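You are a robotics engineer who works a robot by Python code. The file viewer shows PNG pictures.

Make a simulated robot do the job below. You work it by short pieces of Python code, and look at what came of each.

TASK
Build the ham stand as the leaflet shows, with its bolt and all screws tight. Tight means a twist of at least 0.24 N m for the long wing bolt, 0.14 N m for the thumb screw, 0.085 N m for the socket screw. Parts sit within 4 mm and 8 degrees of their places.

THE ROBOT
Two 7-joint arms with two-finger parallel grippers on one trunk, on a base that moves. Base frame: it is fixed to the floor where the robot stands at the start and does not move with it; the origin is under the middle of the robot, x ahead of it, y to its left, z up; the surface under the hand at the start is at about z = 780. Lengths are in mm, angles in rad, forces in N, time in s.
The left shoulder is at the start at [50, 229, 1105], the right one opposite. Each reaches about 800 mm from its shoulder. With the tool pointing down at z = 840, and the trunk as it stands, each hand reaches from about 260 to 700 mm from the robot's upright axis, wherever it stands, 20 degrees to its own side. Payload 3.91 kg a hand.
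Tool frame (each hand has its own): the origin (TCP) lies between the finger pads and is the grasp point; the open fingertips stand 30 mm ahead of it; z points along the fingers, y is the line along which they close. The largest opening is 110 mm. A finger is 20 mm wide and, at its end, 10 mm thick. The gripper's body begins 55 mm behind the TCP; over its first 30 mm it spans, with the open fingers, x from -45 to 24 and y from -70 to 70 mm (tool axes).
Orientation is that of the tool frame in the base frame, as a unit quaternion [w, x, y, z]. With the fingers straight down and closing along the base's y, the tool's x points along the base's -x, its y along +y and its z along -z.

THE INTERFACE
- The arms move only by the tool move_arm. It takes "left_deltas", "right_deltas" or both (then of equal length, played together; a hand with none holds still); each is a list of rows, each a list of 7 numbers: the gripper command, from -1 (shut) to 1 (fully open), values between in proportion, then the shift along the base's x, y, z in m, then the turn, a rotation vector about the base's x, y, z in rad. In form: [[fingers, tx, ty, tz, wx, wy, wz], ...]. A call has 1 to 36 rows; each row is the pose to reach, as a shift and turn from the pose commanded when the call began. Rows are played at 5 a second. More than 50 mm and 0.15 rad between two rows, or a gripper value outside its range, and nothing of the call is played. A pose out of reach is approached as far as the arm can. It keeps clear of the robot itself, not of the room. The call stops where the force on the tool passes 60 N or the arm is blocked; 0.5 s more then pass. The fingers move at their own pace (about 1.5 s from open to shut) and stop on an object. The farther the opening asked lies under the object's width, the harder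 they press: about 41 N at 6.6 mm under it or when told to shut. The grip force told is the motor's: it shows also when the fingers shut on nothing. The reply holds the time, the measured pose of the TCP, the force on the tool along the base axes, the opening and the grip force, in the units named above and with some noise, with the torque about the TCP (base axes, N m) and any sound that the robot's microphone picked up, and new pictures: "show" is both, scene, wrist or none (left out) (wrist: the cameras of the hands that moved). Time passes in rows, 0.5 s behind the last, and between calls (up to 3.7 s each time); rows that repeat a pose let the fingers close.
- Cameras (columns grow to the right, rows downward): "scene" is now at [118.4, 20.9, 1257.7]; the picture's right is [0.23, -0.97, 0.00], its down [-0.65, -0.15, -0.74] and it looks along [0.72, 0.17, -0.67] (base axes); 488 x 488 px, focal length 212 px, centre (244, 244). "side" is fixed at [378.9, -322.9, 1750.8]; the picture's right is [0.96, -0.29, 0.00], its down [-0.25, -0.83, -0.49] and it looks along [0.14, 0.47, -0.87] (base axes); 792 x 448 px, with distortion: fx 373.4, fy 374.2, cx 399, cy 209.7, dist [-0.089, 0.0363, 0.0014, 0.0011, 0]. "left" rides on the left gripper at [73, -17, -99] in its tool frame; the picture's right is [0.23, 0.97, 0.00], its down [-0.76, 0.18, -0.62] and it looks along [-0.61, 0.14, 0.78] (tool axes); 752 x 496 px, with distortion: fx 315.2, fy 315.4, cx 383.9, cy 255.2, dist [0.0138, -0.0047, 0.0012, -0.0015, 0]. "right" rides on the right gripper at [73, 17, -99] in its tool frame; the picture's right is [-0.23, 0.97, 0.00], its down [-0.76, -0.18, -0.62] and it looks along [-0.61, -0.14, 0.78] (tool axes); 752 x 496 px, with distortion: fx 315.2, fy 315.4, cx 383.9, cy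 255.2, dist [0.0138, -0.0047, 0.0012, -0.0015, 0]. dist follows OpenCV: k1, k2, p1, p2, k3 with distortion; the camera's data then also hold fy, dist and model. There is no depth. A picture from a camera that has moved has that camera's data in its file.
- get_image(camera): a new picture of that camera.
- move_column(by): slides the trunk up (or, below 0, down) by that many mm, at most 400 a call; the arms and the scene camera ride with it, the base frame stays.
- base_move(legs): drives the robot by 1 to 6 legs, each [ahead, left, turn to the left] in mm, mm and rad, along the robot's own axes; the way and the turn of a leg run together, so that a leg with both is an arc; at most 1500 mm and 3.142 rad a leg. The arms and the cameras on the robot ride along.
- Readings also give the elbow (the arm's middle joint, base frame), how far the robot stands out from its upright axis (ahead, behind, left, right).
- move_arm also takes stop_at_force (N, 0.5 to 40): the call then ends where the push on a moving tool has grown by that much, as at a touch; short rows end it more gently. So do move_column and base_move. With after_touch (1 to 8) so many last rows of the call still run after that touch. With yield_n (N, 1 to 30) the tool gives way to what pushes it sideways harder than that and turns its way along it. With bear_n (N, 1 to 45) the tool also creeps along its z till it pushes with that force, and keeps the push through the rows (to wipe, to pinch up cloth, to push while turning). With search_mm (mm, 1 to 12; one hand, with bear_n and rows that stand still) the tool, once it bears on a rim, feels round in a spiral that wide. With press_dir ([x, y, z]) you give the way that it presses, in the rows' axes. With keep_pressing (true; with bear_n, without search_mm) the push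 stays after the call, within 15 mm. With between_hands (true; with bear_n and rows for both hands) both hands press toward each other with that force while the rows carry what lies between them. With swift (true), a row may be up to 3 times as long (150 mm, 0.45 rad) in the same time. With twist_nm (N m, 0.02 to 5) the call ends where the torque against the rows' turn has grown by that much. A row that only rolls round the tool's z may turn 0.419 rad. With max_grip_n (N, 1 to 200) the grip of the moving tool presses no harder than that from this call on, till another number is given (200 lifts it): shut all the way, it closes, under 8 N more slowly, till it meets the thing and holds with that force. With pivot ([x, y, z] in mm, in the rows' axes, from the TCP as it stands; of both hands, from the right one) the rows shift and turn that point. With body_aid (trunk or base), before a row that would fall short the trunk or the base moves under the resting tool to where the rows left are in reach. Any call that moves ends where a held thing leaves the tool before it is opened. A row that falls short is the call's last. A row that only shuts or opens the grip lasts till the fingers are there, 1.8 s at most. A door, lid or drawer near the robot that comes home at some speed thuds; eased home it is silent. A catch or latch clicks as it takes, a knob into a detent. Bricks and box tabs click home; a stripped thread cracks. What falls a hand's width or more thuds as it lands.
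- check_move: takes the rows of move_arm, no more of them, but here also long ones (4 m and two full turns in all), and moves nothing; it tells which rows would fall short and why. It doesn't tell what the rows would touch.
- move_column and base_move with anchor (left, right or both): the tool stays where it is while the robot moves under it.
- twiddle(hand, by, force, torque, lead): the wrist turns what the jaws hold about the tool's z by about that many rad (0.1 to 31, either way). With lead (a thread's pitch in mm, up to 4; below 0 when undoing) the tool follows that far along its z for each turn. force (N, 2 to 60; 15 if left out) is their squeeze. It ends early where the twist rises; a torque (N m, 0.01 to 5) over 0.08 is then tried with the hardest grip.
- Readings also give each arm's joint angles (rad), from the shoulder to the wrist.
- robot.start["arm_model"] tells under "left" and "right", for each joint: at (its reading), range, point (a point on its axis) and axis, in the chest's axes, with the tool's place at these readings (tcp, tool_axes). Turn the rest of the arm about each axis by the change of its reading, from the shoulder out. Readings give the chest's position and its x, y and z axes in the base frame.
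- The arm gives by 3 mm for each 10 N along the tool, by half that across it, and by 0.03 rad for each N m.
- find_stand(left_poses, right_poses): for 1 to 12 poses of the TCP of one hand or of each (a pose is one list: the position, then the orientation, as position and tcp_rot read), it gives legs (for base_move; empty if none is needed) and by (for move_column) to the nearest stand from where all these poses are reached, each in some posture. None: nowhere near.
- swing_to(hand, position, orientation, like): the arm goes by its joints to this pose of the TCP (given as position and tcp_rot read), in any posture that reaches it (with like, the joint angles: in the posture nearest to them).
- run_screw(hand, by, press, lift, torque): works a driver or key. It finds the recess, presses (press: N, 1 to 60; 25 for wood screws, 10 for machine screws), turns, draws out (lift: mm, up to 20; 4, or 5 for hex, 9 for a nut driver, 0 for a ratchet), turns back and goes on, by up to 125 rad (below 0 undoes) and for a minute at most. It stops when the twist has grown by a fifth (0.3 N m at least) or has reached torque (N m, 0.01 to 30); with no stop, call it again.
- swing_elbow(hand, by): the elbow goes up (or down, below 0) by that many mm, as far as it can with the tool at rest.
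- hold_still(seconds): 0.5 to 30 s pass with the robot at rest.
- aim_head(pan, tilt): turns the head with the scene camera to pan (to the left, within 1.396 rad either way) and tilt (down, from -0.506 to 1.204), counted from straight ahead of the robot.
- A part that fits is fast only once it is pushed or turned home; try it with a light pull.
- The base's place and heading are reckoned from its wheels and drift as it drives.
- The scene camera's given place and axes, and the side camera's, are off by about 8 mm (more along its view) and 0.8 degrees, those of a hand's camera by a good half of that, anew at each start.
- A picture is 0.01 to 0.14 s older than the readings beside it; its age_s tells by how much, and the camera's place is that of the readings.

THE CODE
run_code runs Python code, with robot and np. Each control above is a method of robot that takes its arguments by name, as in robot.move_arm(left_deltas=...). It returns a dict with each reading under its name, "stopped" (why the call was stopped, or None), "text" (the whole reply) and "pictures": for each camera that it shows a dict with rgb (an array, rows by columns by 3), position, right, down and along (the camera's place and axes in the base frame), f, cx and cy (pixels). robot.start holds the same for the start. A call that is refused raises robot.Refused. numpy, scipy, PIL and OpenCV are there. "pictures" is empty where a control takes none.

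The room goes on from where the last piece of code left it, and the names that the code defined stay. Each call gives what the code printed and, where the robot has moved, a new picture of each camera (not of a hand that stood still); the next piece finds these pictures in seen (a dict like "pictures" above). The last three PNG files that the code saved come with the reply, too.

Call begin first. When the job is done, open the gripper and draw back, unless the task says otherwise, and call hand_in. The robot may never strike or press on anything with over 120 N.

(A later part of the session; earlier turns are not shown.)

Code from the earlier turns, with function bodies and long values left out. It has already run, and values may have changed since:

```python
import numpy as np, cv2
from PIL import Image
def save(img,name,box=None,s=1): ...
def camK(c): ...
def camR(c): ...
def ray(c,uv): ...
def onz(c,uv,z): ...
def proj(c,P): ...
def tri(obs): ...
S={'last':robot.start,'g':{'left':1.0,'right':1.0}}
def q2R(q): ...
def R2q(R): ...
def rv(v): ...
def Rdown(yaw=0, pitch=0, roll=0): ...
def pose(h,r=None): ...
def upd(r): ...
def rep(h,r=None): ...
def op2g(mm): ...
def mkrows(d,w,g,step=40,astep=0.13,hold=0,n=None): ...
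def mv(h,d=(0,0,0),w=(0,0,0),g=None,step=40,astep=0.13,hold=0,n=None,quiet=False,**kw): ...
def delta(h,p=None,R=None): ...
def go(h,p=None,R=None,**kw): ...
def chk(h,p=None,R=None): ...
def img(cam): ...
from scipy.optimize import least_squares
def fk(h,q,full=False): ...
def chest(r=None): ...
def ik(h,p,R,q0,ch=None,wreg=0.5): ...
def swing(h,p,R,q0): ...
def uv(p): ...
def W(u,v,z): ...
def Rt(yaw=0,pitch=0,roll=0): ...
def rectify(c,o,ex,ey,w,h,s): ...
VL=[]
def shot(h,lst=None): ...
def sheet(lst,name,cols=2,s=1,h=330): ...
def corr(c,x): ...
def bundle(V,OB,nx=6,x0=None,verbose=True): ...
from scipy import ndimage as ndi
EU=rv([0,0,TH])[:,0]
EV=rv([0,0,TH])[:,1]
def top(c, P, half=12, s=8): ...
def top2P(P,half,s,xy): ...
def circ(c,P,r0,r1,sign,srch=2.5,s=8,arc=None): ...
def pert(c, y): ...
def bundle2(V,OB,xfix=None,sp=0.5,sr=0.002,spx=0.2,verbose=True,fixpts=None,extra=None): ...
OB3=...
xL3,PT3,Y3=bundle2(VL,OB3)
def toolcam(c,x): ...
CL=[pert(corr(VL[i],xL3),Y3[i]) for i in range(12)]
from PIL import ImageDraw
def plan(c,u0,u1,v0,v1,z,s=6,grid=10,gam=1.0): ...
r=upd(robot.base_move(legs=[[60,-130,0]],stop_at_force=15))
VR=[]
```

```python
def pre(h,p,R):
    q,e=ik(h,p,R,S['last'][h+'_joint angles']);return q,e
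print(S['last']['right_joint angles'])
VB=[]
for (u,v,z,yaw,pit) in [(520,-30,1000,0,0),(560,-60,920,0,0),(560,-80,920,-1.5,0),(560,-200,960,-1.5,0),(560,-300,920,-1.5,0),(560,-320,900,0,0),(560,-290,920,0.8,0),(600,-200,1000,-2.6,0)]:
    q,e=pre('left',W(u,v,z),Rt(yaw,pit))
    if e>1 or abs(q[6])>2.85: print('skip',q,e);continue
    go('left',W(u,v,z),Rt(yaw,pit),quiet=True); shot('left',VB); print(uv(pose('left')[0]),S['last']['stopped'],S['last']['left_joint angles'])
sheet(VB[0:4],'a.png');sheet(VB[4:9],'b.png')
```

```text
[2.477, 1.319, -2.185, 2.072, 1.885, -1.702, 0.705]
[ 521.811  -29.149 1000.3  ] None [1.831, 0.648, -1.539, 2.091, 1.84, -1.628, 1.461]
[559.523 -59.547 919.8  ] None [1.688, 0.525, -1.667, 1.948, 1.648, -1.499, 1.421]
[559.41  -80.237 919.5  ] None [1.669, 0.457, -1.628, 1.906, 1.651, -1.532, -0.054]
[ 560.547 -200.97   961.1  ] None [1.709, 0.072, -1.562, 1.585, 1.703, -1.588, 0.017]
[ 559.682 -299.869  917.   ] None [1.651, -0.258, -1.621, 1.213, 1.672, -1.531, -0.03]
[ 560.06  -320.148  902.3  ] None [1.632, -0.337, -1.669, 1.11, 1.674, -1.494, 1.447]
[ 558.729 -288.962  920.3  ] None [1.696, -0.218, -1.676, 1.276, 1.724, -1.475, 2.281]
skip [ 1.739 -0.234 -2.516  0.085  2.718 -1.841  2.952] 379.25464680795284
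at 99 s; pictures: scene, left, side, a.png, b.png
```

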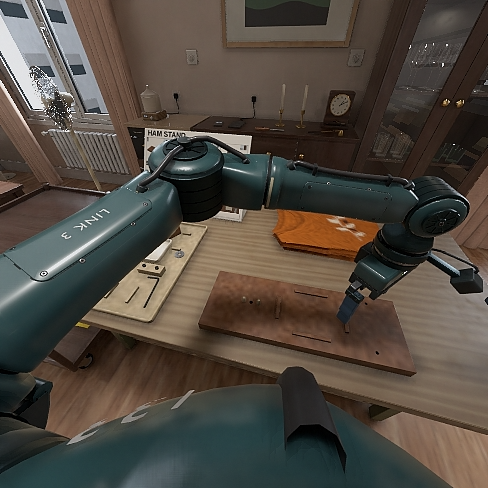

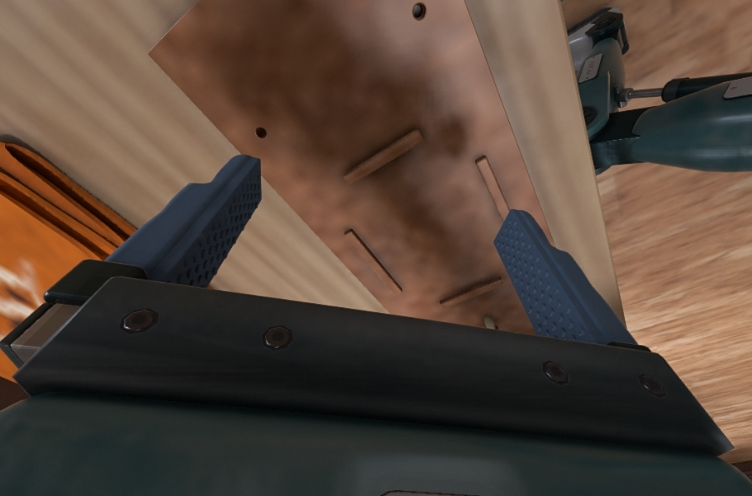

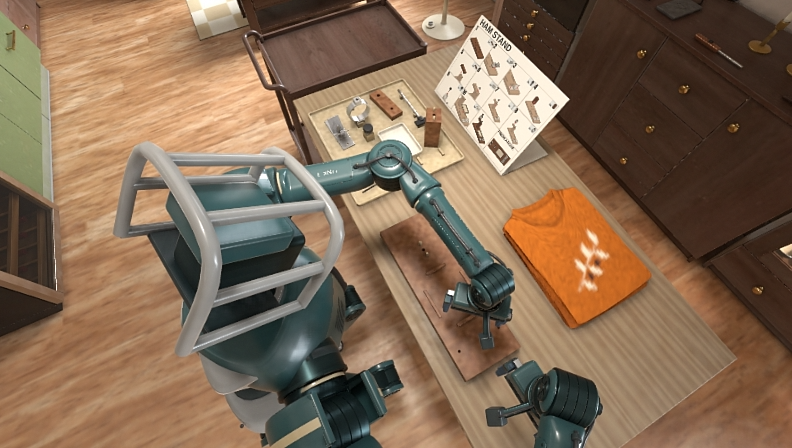

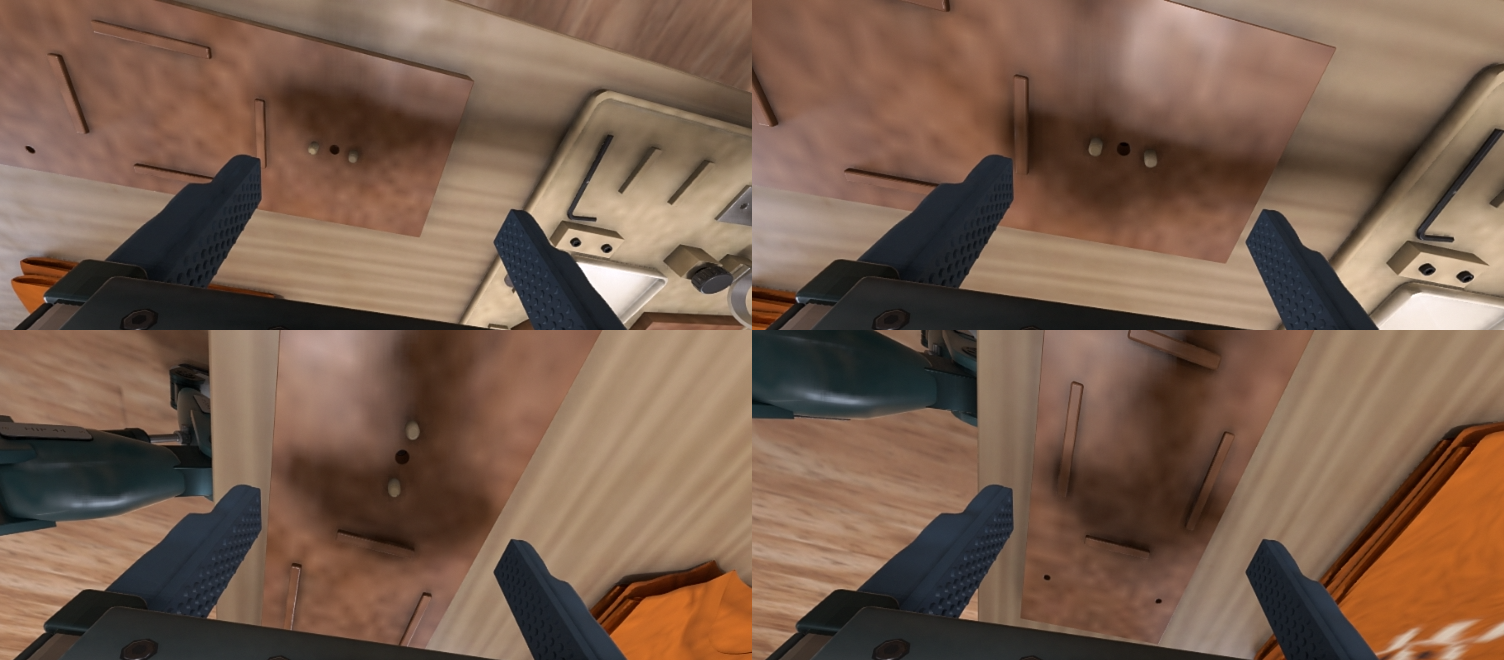

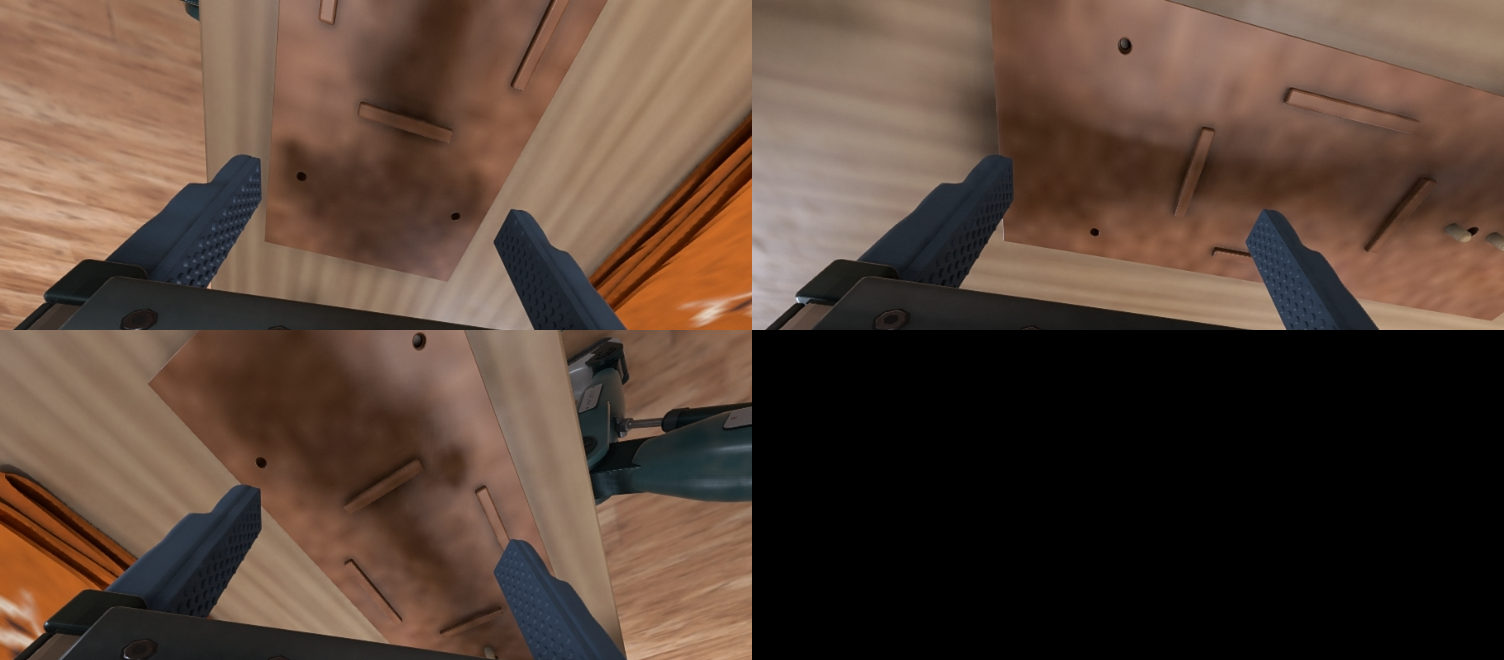

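```python
OBb={0:dict(hF=(30,149.5),hB=(334.5,149.5)),1:dict(hB=(371,148.5)),2:dict(hB=(402,127.5)),3:dict(hN=(294.5,247),hF=(406.5,271)),4:dict(hN=(301,176.5),hF=(455,216)),5:dict(hN=(372.5,45.5),hF=(342.5,232)),6:dict(hN=(419,11),hF=(261,132.5))}
OBr={0:dict(hN=(285,120.5),hF=(326.5,222),hB=(577.5,115)),1:dict(hN=(355,97.5),hF=(394,247)),2:dict(hN=(390,26),hF=(293.5,149.5)),3:dict(hN=(428.5,23.5),hF=(283.5,60.5)),4:dict(hN=(446,83),hF=(273,123.5)),5:dict(hN=(285.5,225),hF=(385.5,252)),6:dict(hN=(365.5,275),hF=(465.5,254.5)),7:dict(hN=(385.5,234),hF=(471,150)),8:dict(hN=(360,198.5),hF=(458,174.5))}
xx,PB,YB=bundle2(VB,OBb,xfix=xL3,spx=0.5)
xR,PR,YR=bundle2(VR,OBr,spx=0.5)
```

```text
px rms 0.204261059609271 x [-1.612  2.985  3.787] [ 0.079 -3.202 12.138] sd [0.01 0.01 0.01] [0.01 0.01 0.01]
[[ 0.1 -0.6  0.1 -1.6 -0.1 -1.8]
 [ 0.1  0.1  0.   0.1 -0.1  0. ]
 [-0.4  0.4 -0.2  0.7  0.7  0.1]
 [ 0.2  0.1 -0.1  0.3 -0.2  0.9]
 [-0.2  0.1 -0.2  0.4  0.4 -0.3]
 [ 0.2  0.3  0.3  0.4 -0.6 -0.2]
 [ 0.  -0.4  0.1 -0.7 -0.1  0.1]]
hB [564.47 -67.54 812.83]
hF [ 625.04 -337.03  808.83]
hN [ 509.1  -338.    808.95]
px rms 0.21704884945748412 x [ 2.64   3.779 -6.301] [6.472 2.477 5.656] sd [1.468 1.965 2.564] [3.901 5.113 5.48 ]
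[[ 0.1  0.5 -0.1  1.6 -0.3  0.8]
 [ 0.3 -0.1  0.1 -0.2 -0.7  0.3]
 [ 0.8 -0.1  0.2 -0.3 -2.1  0. ]
 [-0.5 -0.5 -0.1 -1.4  1.8 -0.3]
 [-0.4 -0.   0.1 -0.1  0.9 -0.8]
 [-0.2 -0.2  0.2 -0.8  0.3 -0.6]
 [ 0.2 -0.1  0.1 -0.4 -0.8  0.2]
 [-0.1  0.3 -0.3  1.3  0.3  0.5]
 [-0.3  0.2 -0.2  1.   1.  -0.4]]
hB [-10619.28 -14982.77  29609.87]
hF [ 625.33 -338.39  811.18]
hN [ 508.93 -338.89  810.83]
at 99 s; pictures: none, as the robot has not moved
```

```python
def handmask(h):
    m=np.full((496,752),255,np.uint8)
    if h=='left': poly=[(0,300),(45,285),(110,255),(185,178),(235,150),(266,155),(266,200),(220,285),(525,325),(490,245),(508,204),(530,206),(630,325),(670,345),(752,400),(752,496),(0,496)]
    else: poly=[(0,496),(60,440),(120,335),(200,255),(240,213),(265,212),(282,248),(250,325),(540,280),(494,205),(494,160),(520,155),(570,183),(640,255),(690,280),(752,340),(752,496)]
    cv2.fillPoly(m,[np.array(poly,np.int32)],0);m[:3]=0;m[:,:3]=0;m[:,-3:]=0;return m
def planimg(c,z,u0=480,u1=655,v0=-400,v1=50,s=2):
    a=rectify(c,W(u1,v1,z),-EV,-EU,v1-v0,u1-u0,s).astype(np.float32).mean(2)
    d=dict(c);d['rgb']=handmask(c['h']);m=rectify(d,W(u1,v1,z),-EV,-EU,v1-v0,u1-u0,s)>250
    a=np.log(a+8);hp=ndi.gaussian_filter(a,1.2*s)-ndi.gaussian_filter(a,4*s)
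    return hp.astype(np.float32),ndi.binary_erosion(m,iterations=6*s)
VV=VB+VR
CC=[pert(corr(VB[i],xL3),YB[i]) for i in range(len(VB))]+[pert(corr(VR[i],xR),YR[i]) for i in range(len(VR))]
ZB=809.5
PI=[planimg(c,ZB) for c in CC]
patches=[(512,-285),(625,-285),(565,-345),(560,-368),(565,-235),(565,-180),(515,-120),(620,-120),(520,-60),(615,-60),(520,5),(615,5),(565,5)]
OBall={i:{} for i in range(len(VV))}
for k,(u,v) in enumerate(patches):
    y,x=(655-u)*2,(50-v)*2;hw=30
    ok=[i for i in range(len(VV)) if PI[i][1][y-hw:y+hw+1,x-hw:x+hw+1].all()]
    if len(ok)<2: continue
    ref=min(ok,key=lambda i:np.linalg.norm(CC[i]['position']-W(u,v,ZB))+(60 if i>=len(VB) else 0))
    T=PI[ref][0][y-hw:y+hw+1,x-hw:x+hw+1];out=[]
    for i in ok:
        m=cv2.matchTemplate(PI[i][0][y-hw-8:y+hw+9,x-hw-8:x+hw+9],T,cv2.TM_CCOEFF_NORMED);j=np.unravel_index(m.argmax(),m.shape)
        if m.max()<0.8 or min(j)==0 or max(j)==16: continue
        dy=j[0]-8+0.5*(m[j[0]-1,j[1]]-m[j[0]+1,j[1]])/(m[j[0]-1,j[1]]-2*m[j]+m[j[0]+1,j[1]])
        dx=j[1]-8+0.5*(m[j[0],j[1]-1]-m[j[0],j[1]+1])/(m[j[0],j[1]-1]-2*m[j]+m[j[0],j[1]+1])
        out.append((i,tuple(proj(CC[i],W(u-dy/2,v-dx/2,ZB)))))
    if len(out)>=2:
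        for i,p in out: OBall[i]['t%d'%k]=p
    print(k,[i for i,_ in out])
for i in range(len(VV)):
    o=OBb[i] if i<len(VB) else OBr[i-len(VB)]
    for n,p in o.items():
        P_=onz(CC[i],p,ZB);pp,rr,q=circ(CC[i],P_,*((3.8,5.2) if n=='hB' else (2.4,4)),1,srch=1)
        OBall[i][n]=tuple(proj(CC[i],pp));print(i,n,round(rr,2),end=';')
save(np.vstack([np.clip(128+PI[i][0]*1500,0,255).astype(np.uint8) for i in (0,5,7)]),'a.png')
```

```text
0 [3, 4, 5, 8, 10, 11, 12, 13, 14, 15]
1 [0, 3, 4, 5, 6, 7, 8, 9, 10, 11, 12, 13, 14, 15]
2 [5]
3 [3, 5, 14, 15]
4 [6]
5 [0, 1, 2, 7, 8, 9, 10, 11, 13]
6 [2]
7 [2]
8 [1]
9 [0, 1, 2, 5]
10 [1]
11 [0, 1, 7]
12 [1, 7]
0 hF 3.31;0 hB 4.42;1 hB 4.47;2 hB 4.46;3 hN 3.06;3 hF 3.08;4 hN 3.31;4 hF 3.25;5 hN 3.46;5 hF 3.22;6 hN 3.63;6 hF 3.33;7 hN 2.98;7 hF 2.8;7 hB 4.07;8 hN 3.37;8 hF 2.9;9 hN 3.41;9 hF 2.89;10 hN 3.22;10 hF 3.22;11 hN 3.27;11 hF 3.12;12 hN 2.45;12 hF 2.95;13 hN 2.53;13 hF 2.31;14 hN 2.68;14 hF 2.88;15 hN 2.39;15 hF 2.74;
at 99 s; pictures: a.png
```

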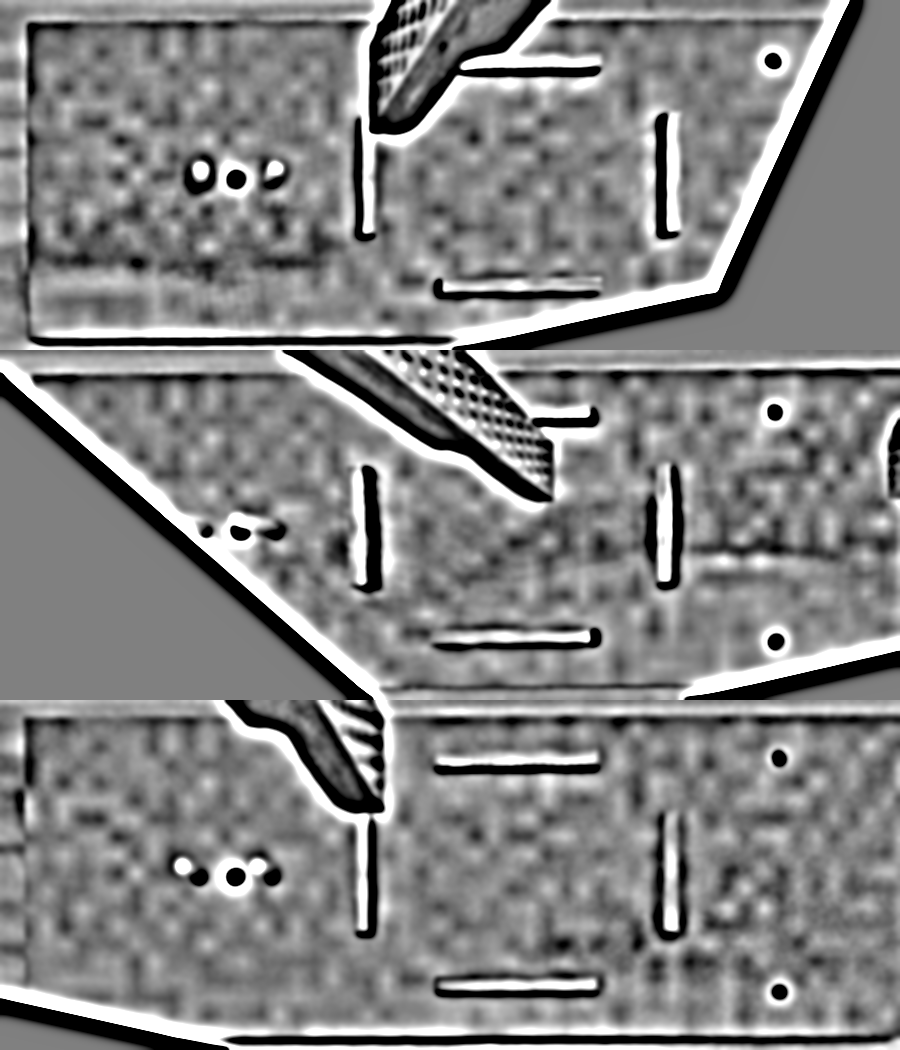

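```python
def zoom(c,cx,cy,hw=30,s=10,gam=0.7,hh=None,tick=5):
    hh=hh or hw
    rgb=c['rgb'] if isinstance(c,dict) else c
    x0,y0=int(round(cx))-hw,int(round(cy))-hh
    M=np.array([[1/s,0,x0],[0,1/s,y0]],float)
    im=cv2.warpAffine(rgb,M,(2*hw*s,2*hh*s),flags=cv2.INTER_CUBIC|cv2.WARP_INVERSE_MAP)
    im=np.clip(255*(im/255.)**gam,0,255).astype(np.uint8);I=Image.fromarray(im);D=ImageDraw.Draw(I)
    for x in range(x0,x0+2*hw):
        if x%tick==0:
            if x%(2*tick)==0: D.text(((x-x0)*s-8,1),str(x),fill=(255,0,0))
            for y in range(y0,y0+2*hh):
                if y%tick==0: D.point([((x-x0)*s+a,(y-y0)*s+b) for a,b in[(0,0),(1,0),(0,1),(-1,0),(0,-1)]],fill=(0,255,255))
    for y in range(y0,y0+2*hh):
        if y%(2*tick)==0: D.text((1,(y-y0)*s-5),str(y),fill=(255,0,0))
    return np.array(I)
save(np.vstack([np.hstack([zoom(VL[3],255,178,32),zoom(VL[3],507,228,32)]),np.hstack([zoom(VR[1],262,235,32),zoom(VR[3],507,180,32)])]),'a.png')
```

```text
at 99 s; pictures: a.png
```

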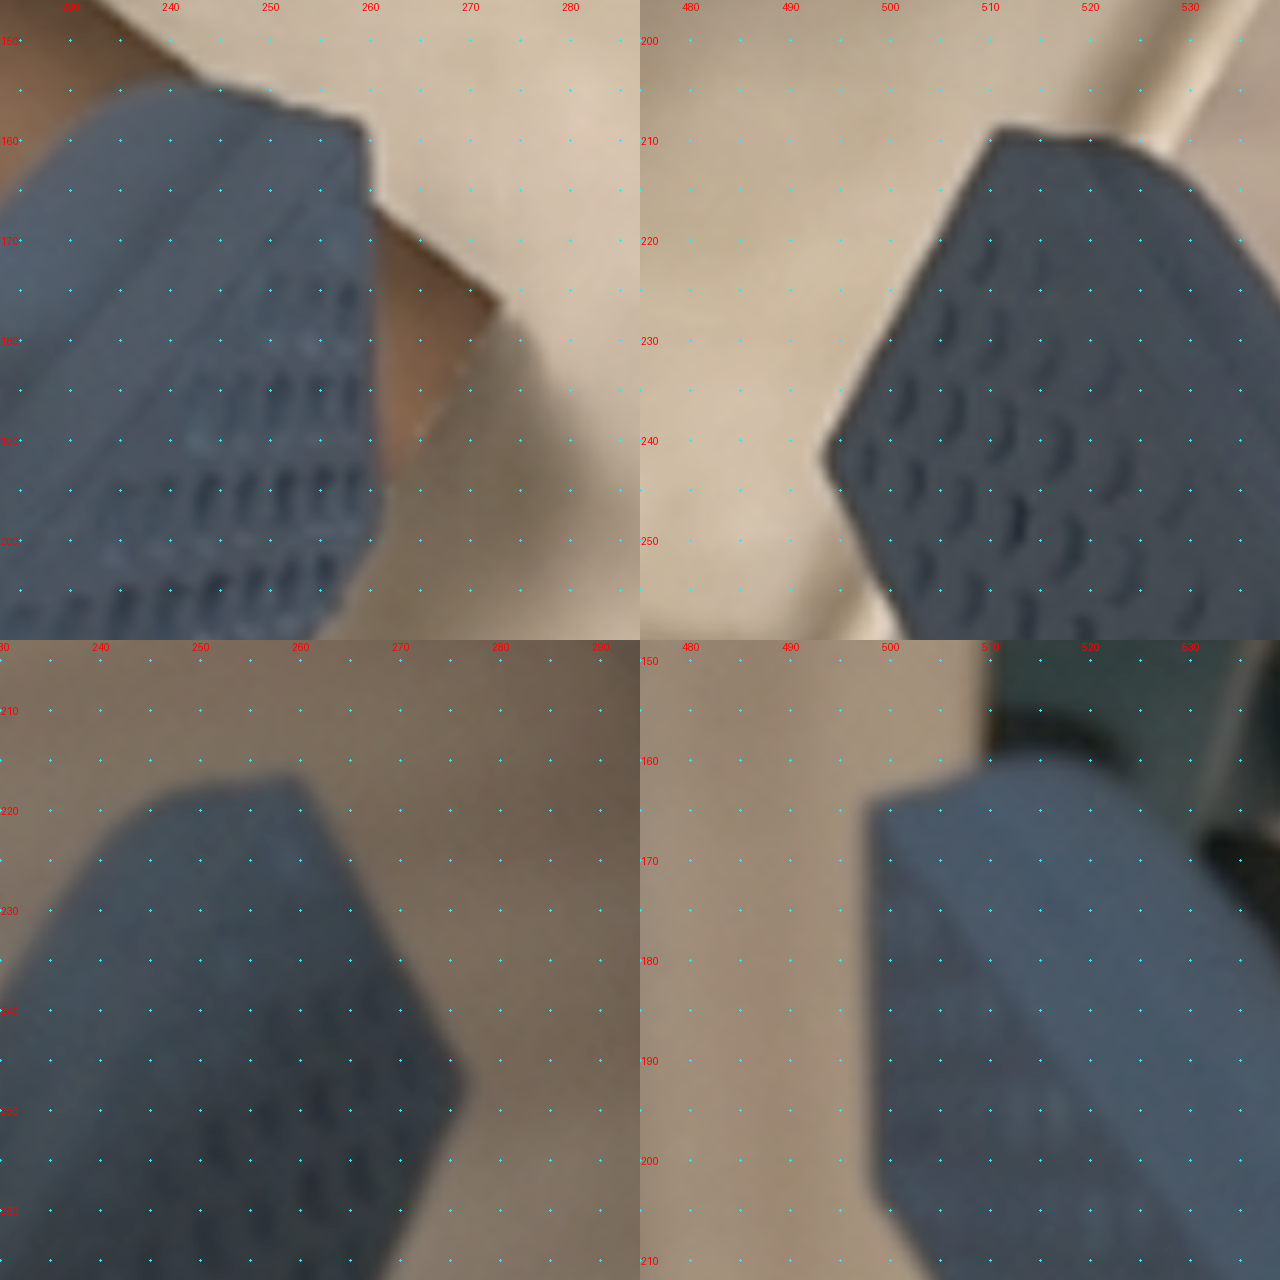

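```python
FT={'left':[(259.5,158.3),(261.3,199),(510.6,208.5),(493,241.7)],'right':[(260.2,216),(277,247),(497.5,164.2),(498.2,203)]}
views=[(VL[i],OB3[i],.15) for i in range(12)]+[(VV[i],{n:p for n,p in OBall[i].items() if n[0]=='h' or n in('t5','t9','t11')},.3) for i in range(len(VV))]
names=sorted({n for _,o,_ in views for n in o});nv=len(views)
X0=[PT3[n] if n in PT3 else onz(*[(corr(c,xL3 if c['h']=='left' else xR),o[n]) for c,o,_ in views if n in o][0],ZB) for n in names]
def fj(x):
    xs={'left':x[:6],'right':x[6:12]};w,hh,zz,zb=x[12:16]
    Y=x[16:16+6*nv].reshape(-1,6);X=x[16+6*nv:].reshape(-1,3);res=[]
    for k,(c,o,s) in enumerate(views):
        cc=pert(corr(c,xs[c['h']]),Y[k]);ns=list(o)
        res.append((np.atleast_2d(proj(cc,[X[names.index(n)] for n in ns]))-np.array([o[n] for n in ns])).ravel()/s)
    for h,c in(('left',VL[3]),('right',VR[1])):
        res.append((proj(toolcam(c,xs[h]),[(w,-hh,zz),(-w,-hh,zz),(w,hh,zz),(-w,hh,zz)])-FT[h]).ravel()/.6)
    res.append([(X[names.index(n)][2]-zb)/.2 for n in names if n[0] in'ht'])
    return np.r_[np.concatenate(res),(Y[:,:3]/.5).ravel(),(Y[:,3:]/.0015).ravel(),x[:3]/5,x[3:6]/.01,x[6:9]/5,x[9:12]/.01,(hh-55)/.4,(zz-30)/.7]
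x0=np.r_[xL3,xR,9.5,55,30,ZB,np.zeros(6*nv),np.ravel(X0)]
xs_=np.r_[np.tile([1,1,1,.003,.003,.003],2),1,1,1,1,np.tile([1,1,1,.003,.003,.003],nv),np.ones(3*len(names))]
s=least_squares(fj,x0,x_scale=xs_,loss='soft_l1',f_scale=2,max_nfev=15)
sdv=np.sqrt(np.diag(np.linalg.inv(s.jac.T@s.jac)))
XC={'left':s.x[:6].copy(),'right':s.x[6:12].copy()}
print(s.cost,len(s.fun),s.x[:16],sdv[:16],sep='\n')
PJ={n:s.x[16+6*nv:].reshape(-1,3)[k] for k,n in enumerate(names)}
for n in names: print(n,uv(PJ[n]).round(2))
YJ=s.x[16:16+6*nv].reshape(-1,6)
CJ=[pert(corr(c,XC[c['h']]),YJ[k]) for k,(c,o,_) in enumerate(views)]
for h,c in(('left',VL[3]),('right',VR[1])):
    w,hh,zz=s.x[12:15];t=toolcam(c,XC[h]);print(t['position'],(proj(t,[(w,-hh,zz),(-w,-hh,zz),(w,hh,zz),(-w,hh,zz)])-FT[h]).ravel())
TC={'left':toolcam(VL[3],XC['left']),'right':toolcam(VR[1],XC['right'])}
```

```text
70.74571043066655
400
[ -1.456   4.536   2.477   0.001  -0.004   0.013   2.017   1.532  -4.938   0.003   0.005   0.004   9.805  56.99   30.118 810.041]
[0.211 0.457 0.697 0.001 0.001 0.001 0.356 0.512 0.768 0.002 0.002 0.001 0.122 0.221 0.649 0.816]
aB [721.34 517.19 810.69]
aS [733.37 438.86 810.62]
hB [565.74 -67.89 809.99]
hF [ 625.26 -338.02  809.96]
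hN [ 509.2  -338.63  809.99]
pA [539.76 381.01 795.56]
post [790.84 266.58 907.1 ]
ring [614.74 443.85 903.62]
s1 [614.16 215.9  812.27]
s2 [614.22 255.54 812.19]
t11 [615.32   4.28 810.06]
t5 [ 564.78 -180.69  810.17]
t9 [616.25 -59.54 810.07]
w [694.98 191.21 792.66]
[ 70.301 -18.097 -99.086] [ 0.664  0.393 -0.068  0.566 -0.035  0.44  -0.135  0.259]
[  75.123   19.441 -103.713] [-0.309 -0.169  0.322 -0.028  0.098 -0.236 -0.219 -0.696]
at 99 s; pictures: none, as the robot has not moved
```

```python
def fj2(x):
    r=fj(x);r[-2]=(x[13]-56.5)/1.5;return r
s=least_squares(fj2,s.x,x_scale=xs_,loss='soft_l1',f_scale=2,max_nfev=10)
XC={'left':s.x[:6].copy(),'right':s.x[6:12].copy()};print(s.cost,s.x[:16])
PJ={n:s.x[16+6*nv:].reshape(-1,3)[k] for k,n in enumerate(names)}
for n in names: print(n,uv(PJ[n]).round(2))
YJ=s.x[16:16+6*nv].reshape(-1,6)
CJ=[pert(corr(c,XC[c['h']]),YJ[k]) for k,(c,o,_) in enumerate(views)]
TC={'left':toolcam(VL[3],XC['left']),'right':toolcam(VR[1],XC['right'])}
print(TC['left']['position'],TC['right']['position'])
def cc(c): return corr(c,XC[c['h']])
save(np.vstack([zoom(CJ[2],402,122,95,7,1,hh=50),zoom(CJ[1],655,95,95,7,1,hh=50)]),'a.png')
save(np.hstack([zoom(CJ[5],410,262,50,7,.8,hh=60),zoom(CJ[6],340,245,55,7,.8,hh=60)]),'b.png')
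```

```text
63.60071539439892 [ -1.458   4.58    2.098   0.001  -0.004   0.013   2.058   1.507  -5.399   0.002   0.005   0.004   9.828  57.203  30.152 810.226]
aB [721.38 517.31 810.87]
aS [733.42 438.93 810.8 ]
hB [565.7  -67.79 810.18]
hF [ 625.29 -338.09  810.14]
hN [ 509.12 -338.7   810.17]
pA [539.68 381.04 795.68]
post [790.92 266.63 907.36]
ring [614.7  443.93 903.83]
s1 [614.15 215.8  812.37]
s2 [614.21 255.47 812.3 ]
t11 [615.31   4.43 810.24]
t5 [ 564.74 -180.64  810.37]
t9 [616.25 -59.43 810.27]
w [695.04 191.1  792.77]
[ 70.497 -18.145 -99.409] [  75.413   19.551 -104.058]
at 99 s; pictures: a.png, b.png
```

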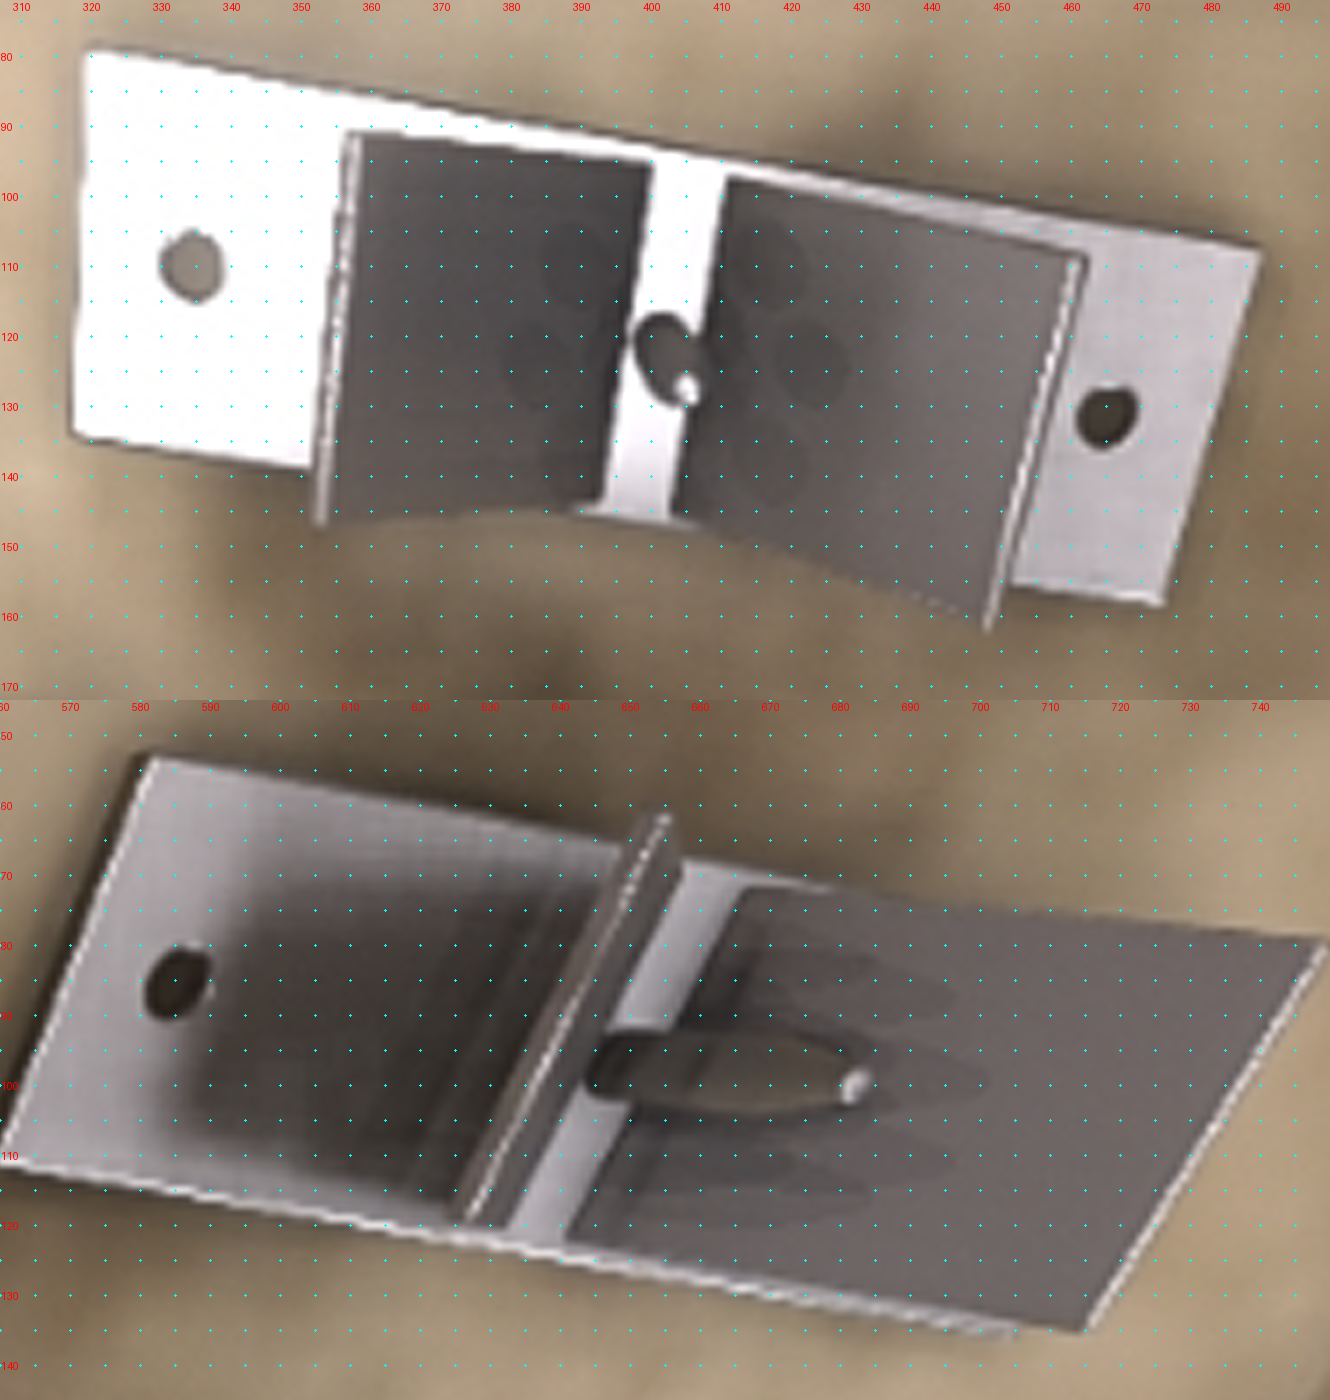

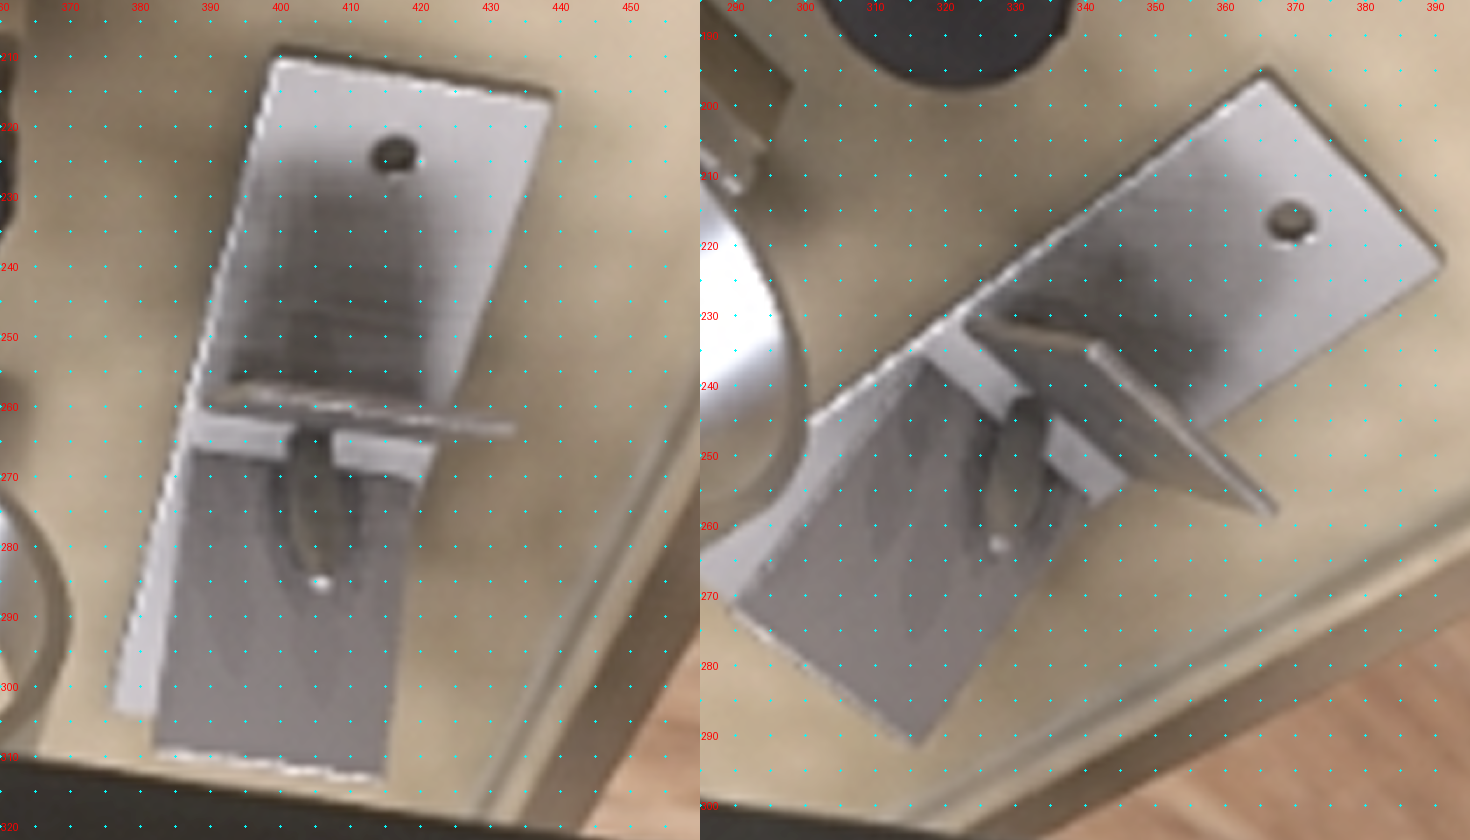

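```python
for n,a,b in [('A1',(357,90.5),(654.5,61.5)),('A2',(352.5,147),(626.5,119)),('B1',(461.5,108.5),(749.5,79.5)),('B2',(448,162),(715,135)),('spike',(405,127.5),(682,100))]:
    p,e=tri([(CJ[2],a),(CJ[1],b)]);print(n,uv(p),e)
for px in [(319,78.5),(317.5,133.5),(487,107.5),(473,158.5),(400,95),(393,144.5),(411,97),(402.5,145.5),(334.5,110),(465,131.5)]: print(uv(onz(CJ[2],px,795.7)))
go('left',W(560,-200,1000),Rt(0,0))
go('right',W(480,-560,1040),Rt(0,0))
for yaw in(np.pi/2,-np.pi/2):
    print(pre('left',W(536,438,830),Rt(yaw+0.057)))
print(ik('left',W(567,-338,840),Rt(0),[1.632, -0.337, -1.669, 1.11, 1.674, -1.494, 1.447]))
```

```text
A1 [519.418 398.43  834.771] [0.38, 0.38]
A2 [557.78  401.168 834.557] [0.36, 0.36]
B1 [514.648 475.955 834.187] [0.08, 0.08]
B2 [553.743 477.901 834.751] [0.39, 0.39]
spike [536.546 438.423 830.548] [0.03, 0.03]
[519.156 365.91  795.7  ]
[561.196 368.989 795.7  ]
[510.973 507.843 795.7  ]
[553.968 510.951 795.7  ]
[517.071 432.645 795.7  ]
[556.785 435.671 795.7  ]
[516.612 442.008 795.7  ]
[555.898 444.235 795.7  ]
[539.561 381.021 795.7  ]
[533.16  495.749 795.7  ]
left t 100.5 p [ 588.8  -86.3 1000.9] z [ 0.004  0.002 -1.   ] yaw 0.208 F [ 0.9 -0.2 -0.1] T [ 0.    0.01 -0.02] op 110.2 gf 0.1 stop: None
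right t 101.5 p [ 581.6 -453.8 1041. ] z [ 0.004  0.    -1.   ] yaw 0.202 F [ 0.2 -0.2  0. ] T [-0.01 -0.01  0.  ] op 110.0 gf 0.0 stop: None
(array([ 1.541,  1.543, -1.788,  1.495,  1.589, -1.324,  1.581]), np.float64(0.0016135196093715362))
(array([ 1.54 ,  1.543, -1.787,  1.495,  1.589, -1.324, -1.56 ]), np.float64(0.004359016578046159))
(array([ 1.379, -0.351, -1.571,  1.048,  1.38 , -1.517,  1.407]), np.float64(12.30646840070034))
at 101 s; pictures: scene, right, left, side
```

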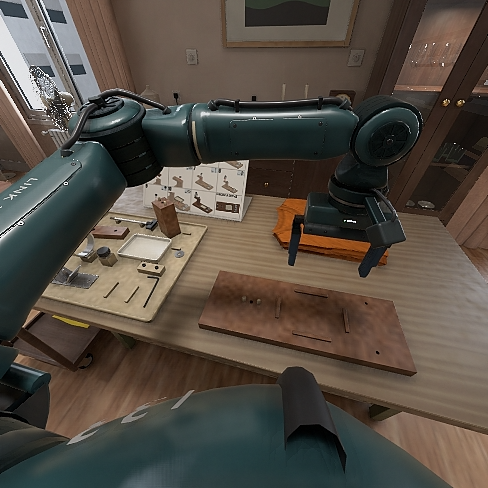

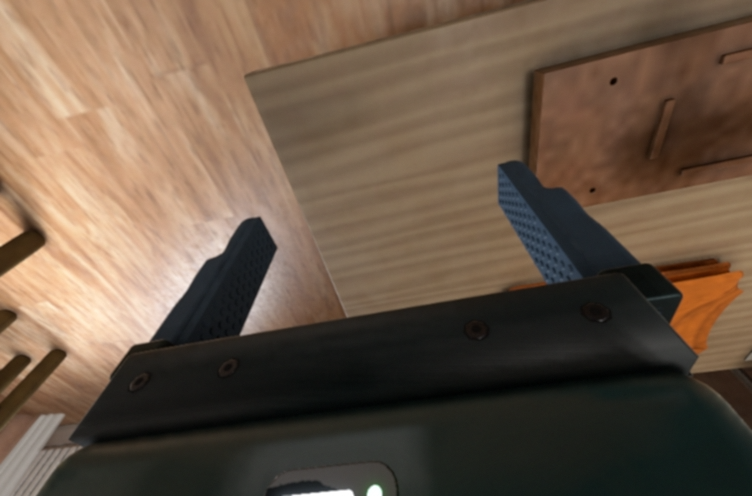

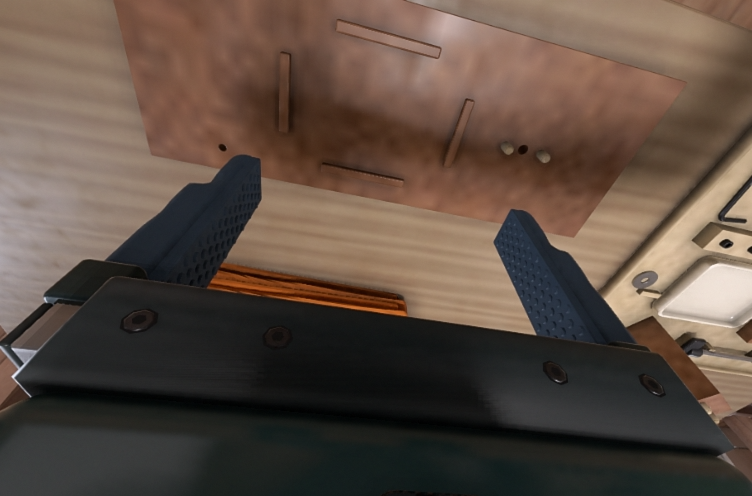

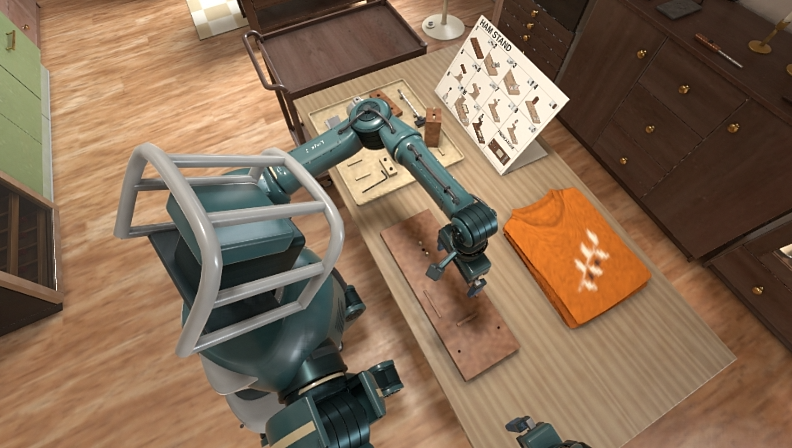

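```python
r=upd(robot.aim_head(pan=-1.1,tilt=0.6));c=r['pictures']['scene'];save(c['rgb'],'a.png',None,2)
print(r['stands out'],uv(r['right_elbow']),r['right_joint angles'])
```

```text
[440.0, 295.0, 295.0, 598.0] [ 232.216 -672.54  1103.7  ] [2.562, 1.578, -2.091, 2.032, 1.785, -1.995, 0.492]
at 103 s; pictures: scene, side, a.png
```

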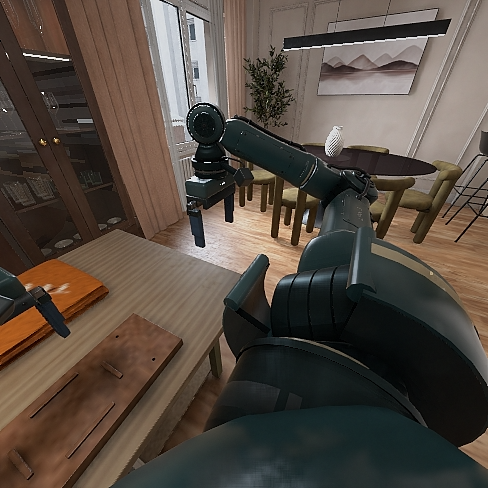

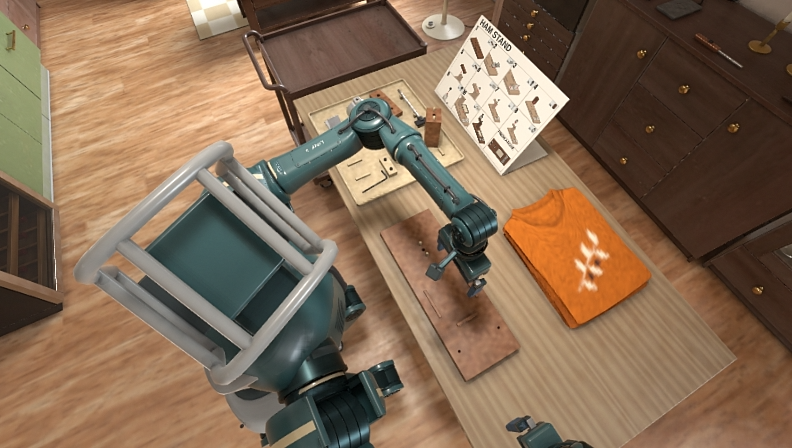

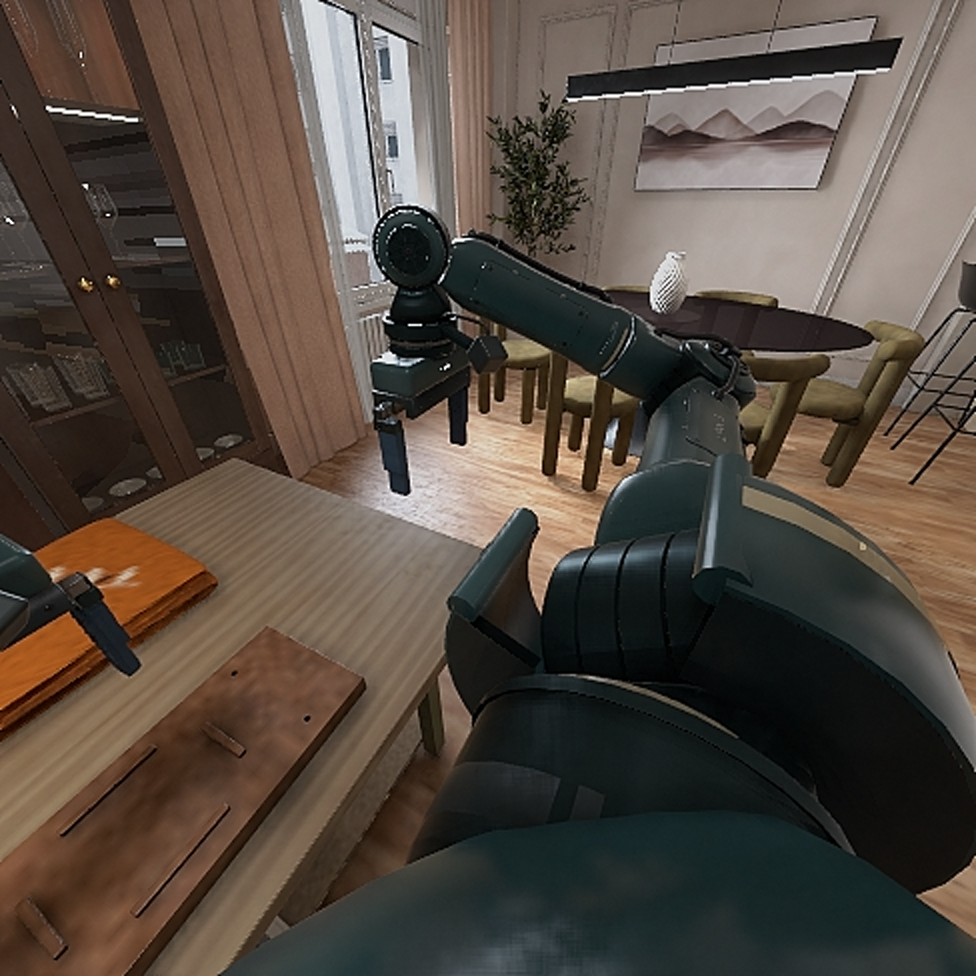

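```python
r=upd(robot.aim_head(pan=0.0,tilt=0.85))
r=upd(robot.base_move(legs=[[0,-140,0]],stop_at_force=15));print(r['stopped'],r['robot x, y, heading'],uv(r['chest position']))
swing('right',W(580,-620,1020),Rt(0,0),[1.75,1.1,-1.47,2.0,1.75,-1.775,0.89])
go('left',W(560,0,1010),Rt(0,0));go('left',W(540,400,980),Rt(-np.pi/2+0.057,0));print(S['last']['left_joint angles'])
c1=cc(shot('left'))
save(plan(c1,490,660,340,530,795.7,6),'a.png')
```

```text
None [215.3, -234.0, 0.195] [ 164.99  -272.306 1097.1  ]
ik [ 1.777  1.192 -1.458  1.841  1.73  -1.842  0.669] 0.0
right t 110.8 p [ 691.9 -493.1 1021. ] z [-0.002  0.002 -1.   ] yaw 0.196 F [ 0.1 -0.4  0.2] T [0.   0.02 0.06] op 110.0 gf 0.0 stop: None
[1.759, 1.19, -1.424, 1.84, 1.731, -1.861, 0.674] [493.5, -698.2, 1119.0] [216.8, -235.0, 1093.0]
left t 113.1 p [ 547.9  115.1 1012.5] z [ 0.002 -0.002 -1.   ] yaw 0.196 F [ 0.3 -1.   0.3] T [-0.04  0.03  0.01] op 110.2 gf 0.0 stop: None
left t 115.9 p [451.2 495.8 979.5] z [-0.003  0.002 -1.   ] yaw -1.307 F [-1.  -0.4 -0.9] T [ 0.01 -0.01  0.03] op 110.2 gf 0.1 stop: None
[1.634, 1.435, -1.379, 1.03, 1.443, -1.796, -1.92]
at 116 s; pictures: scene, right, left, side, a.png
```

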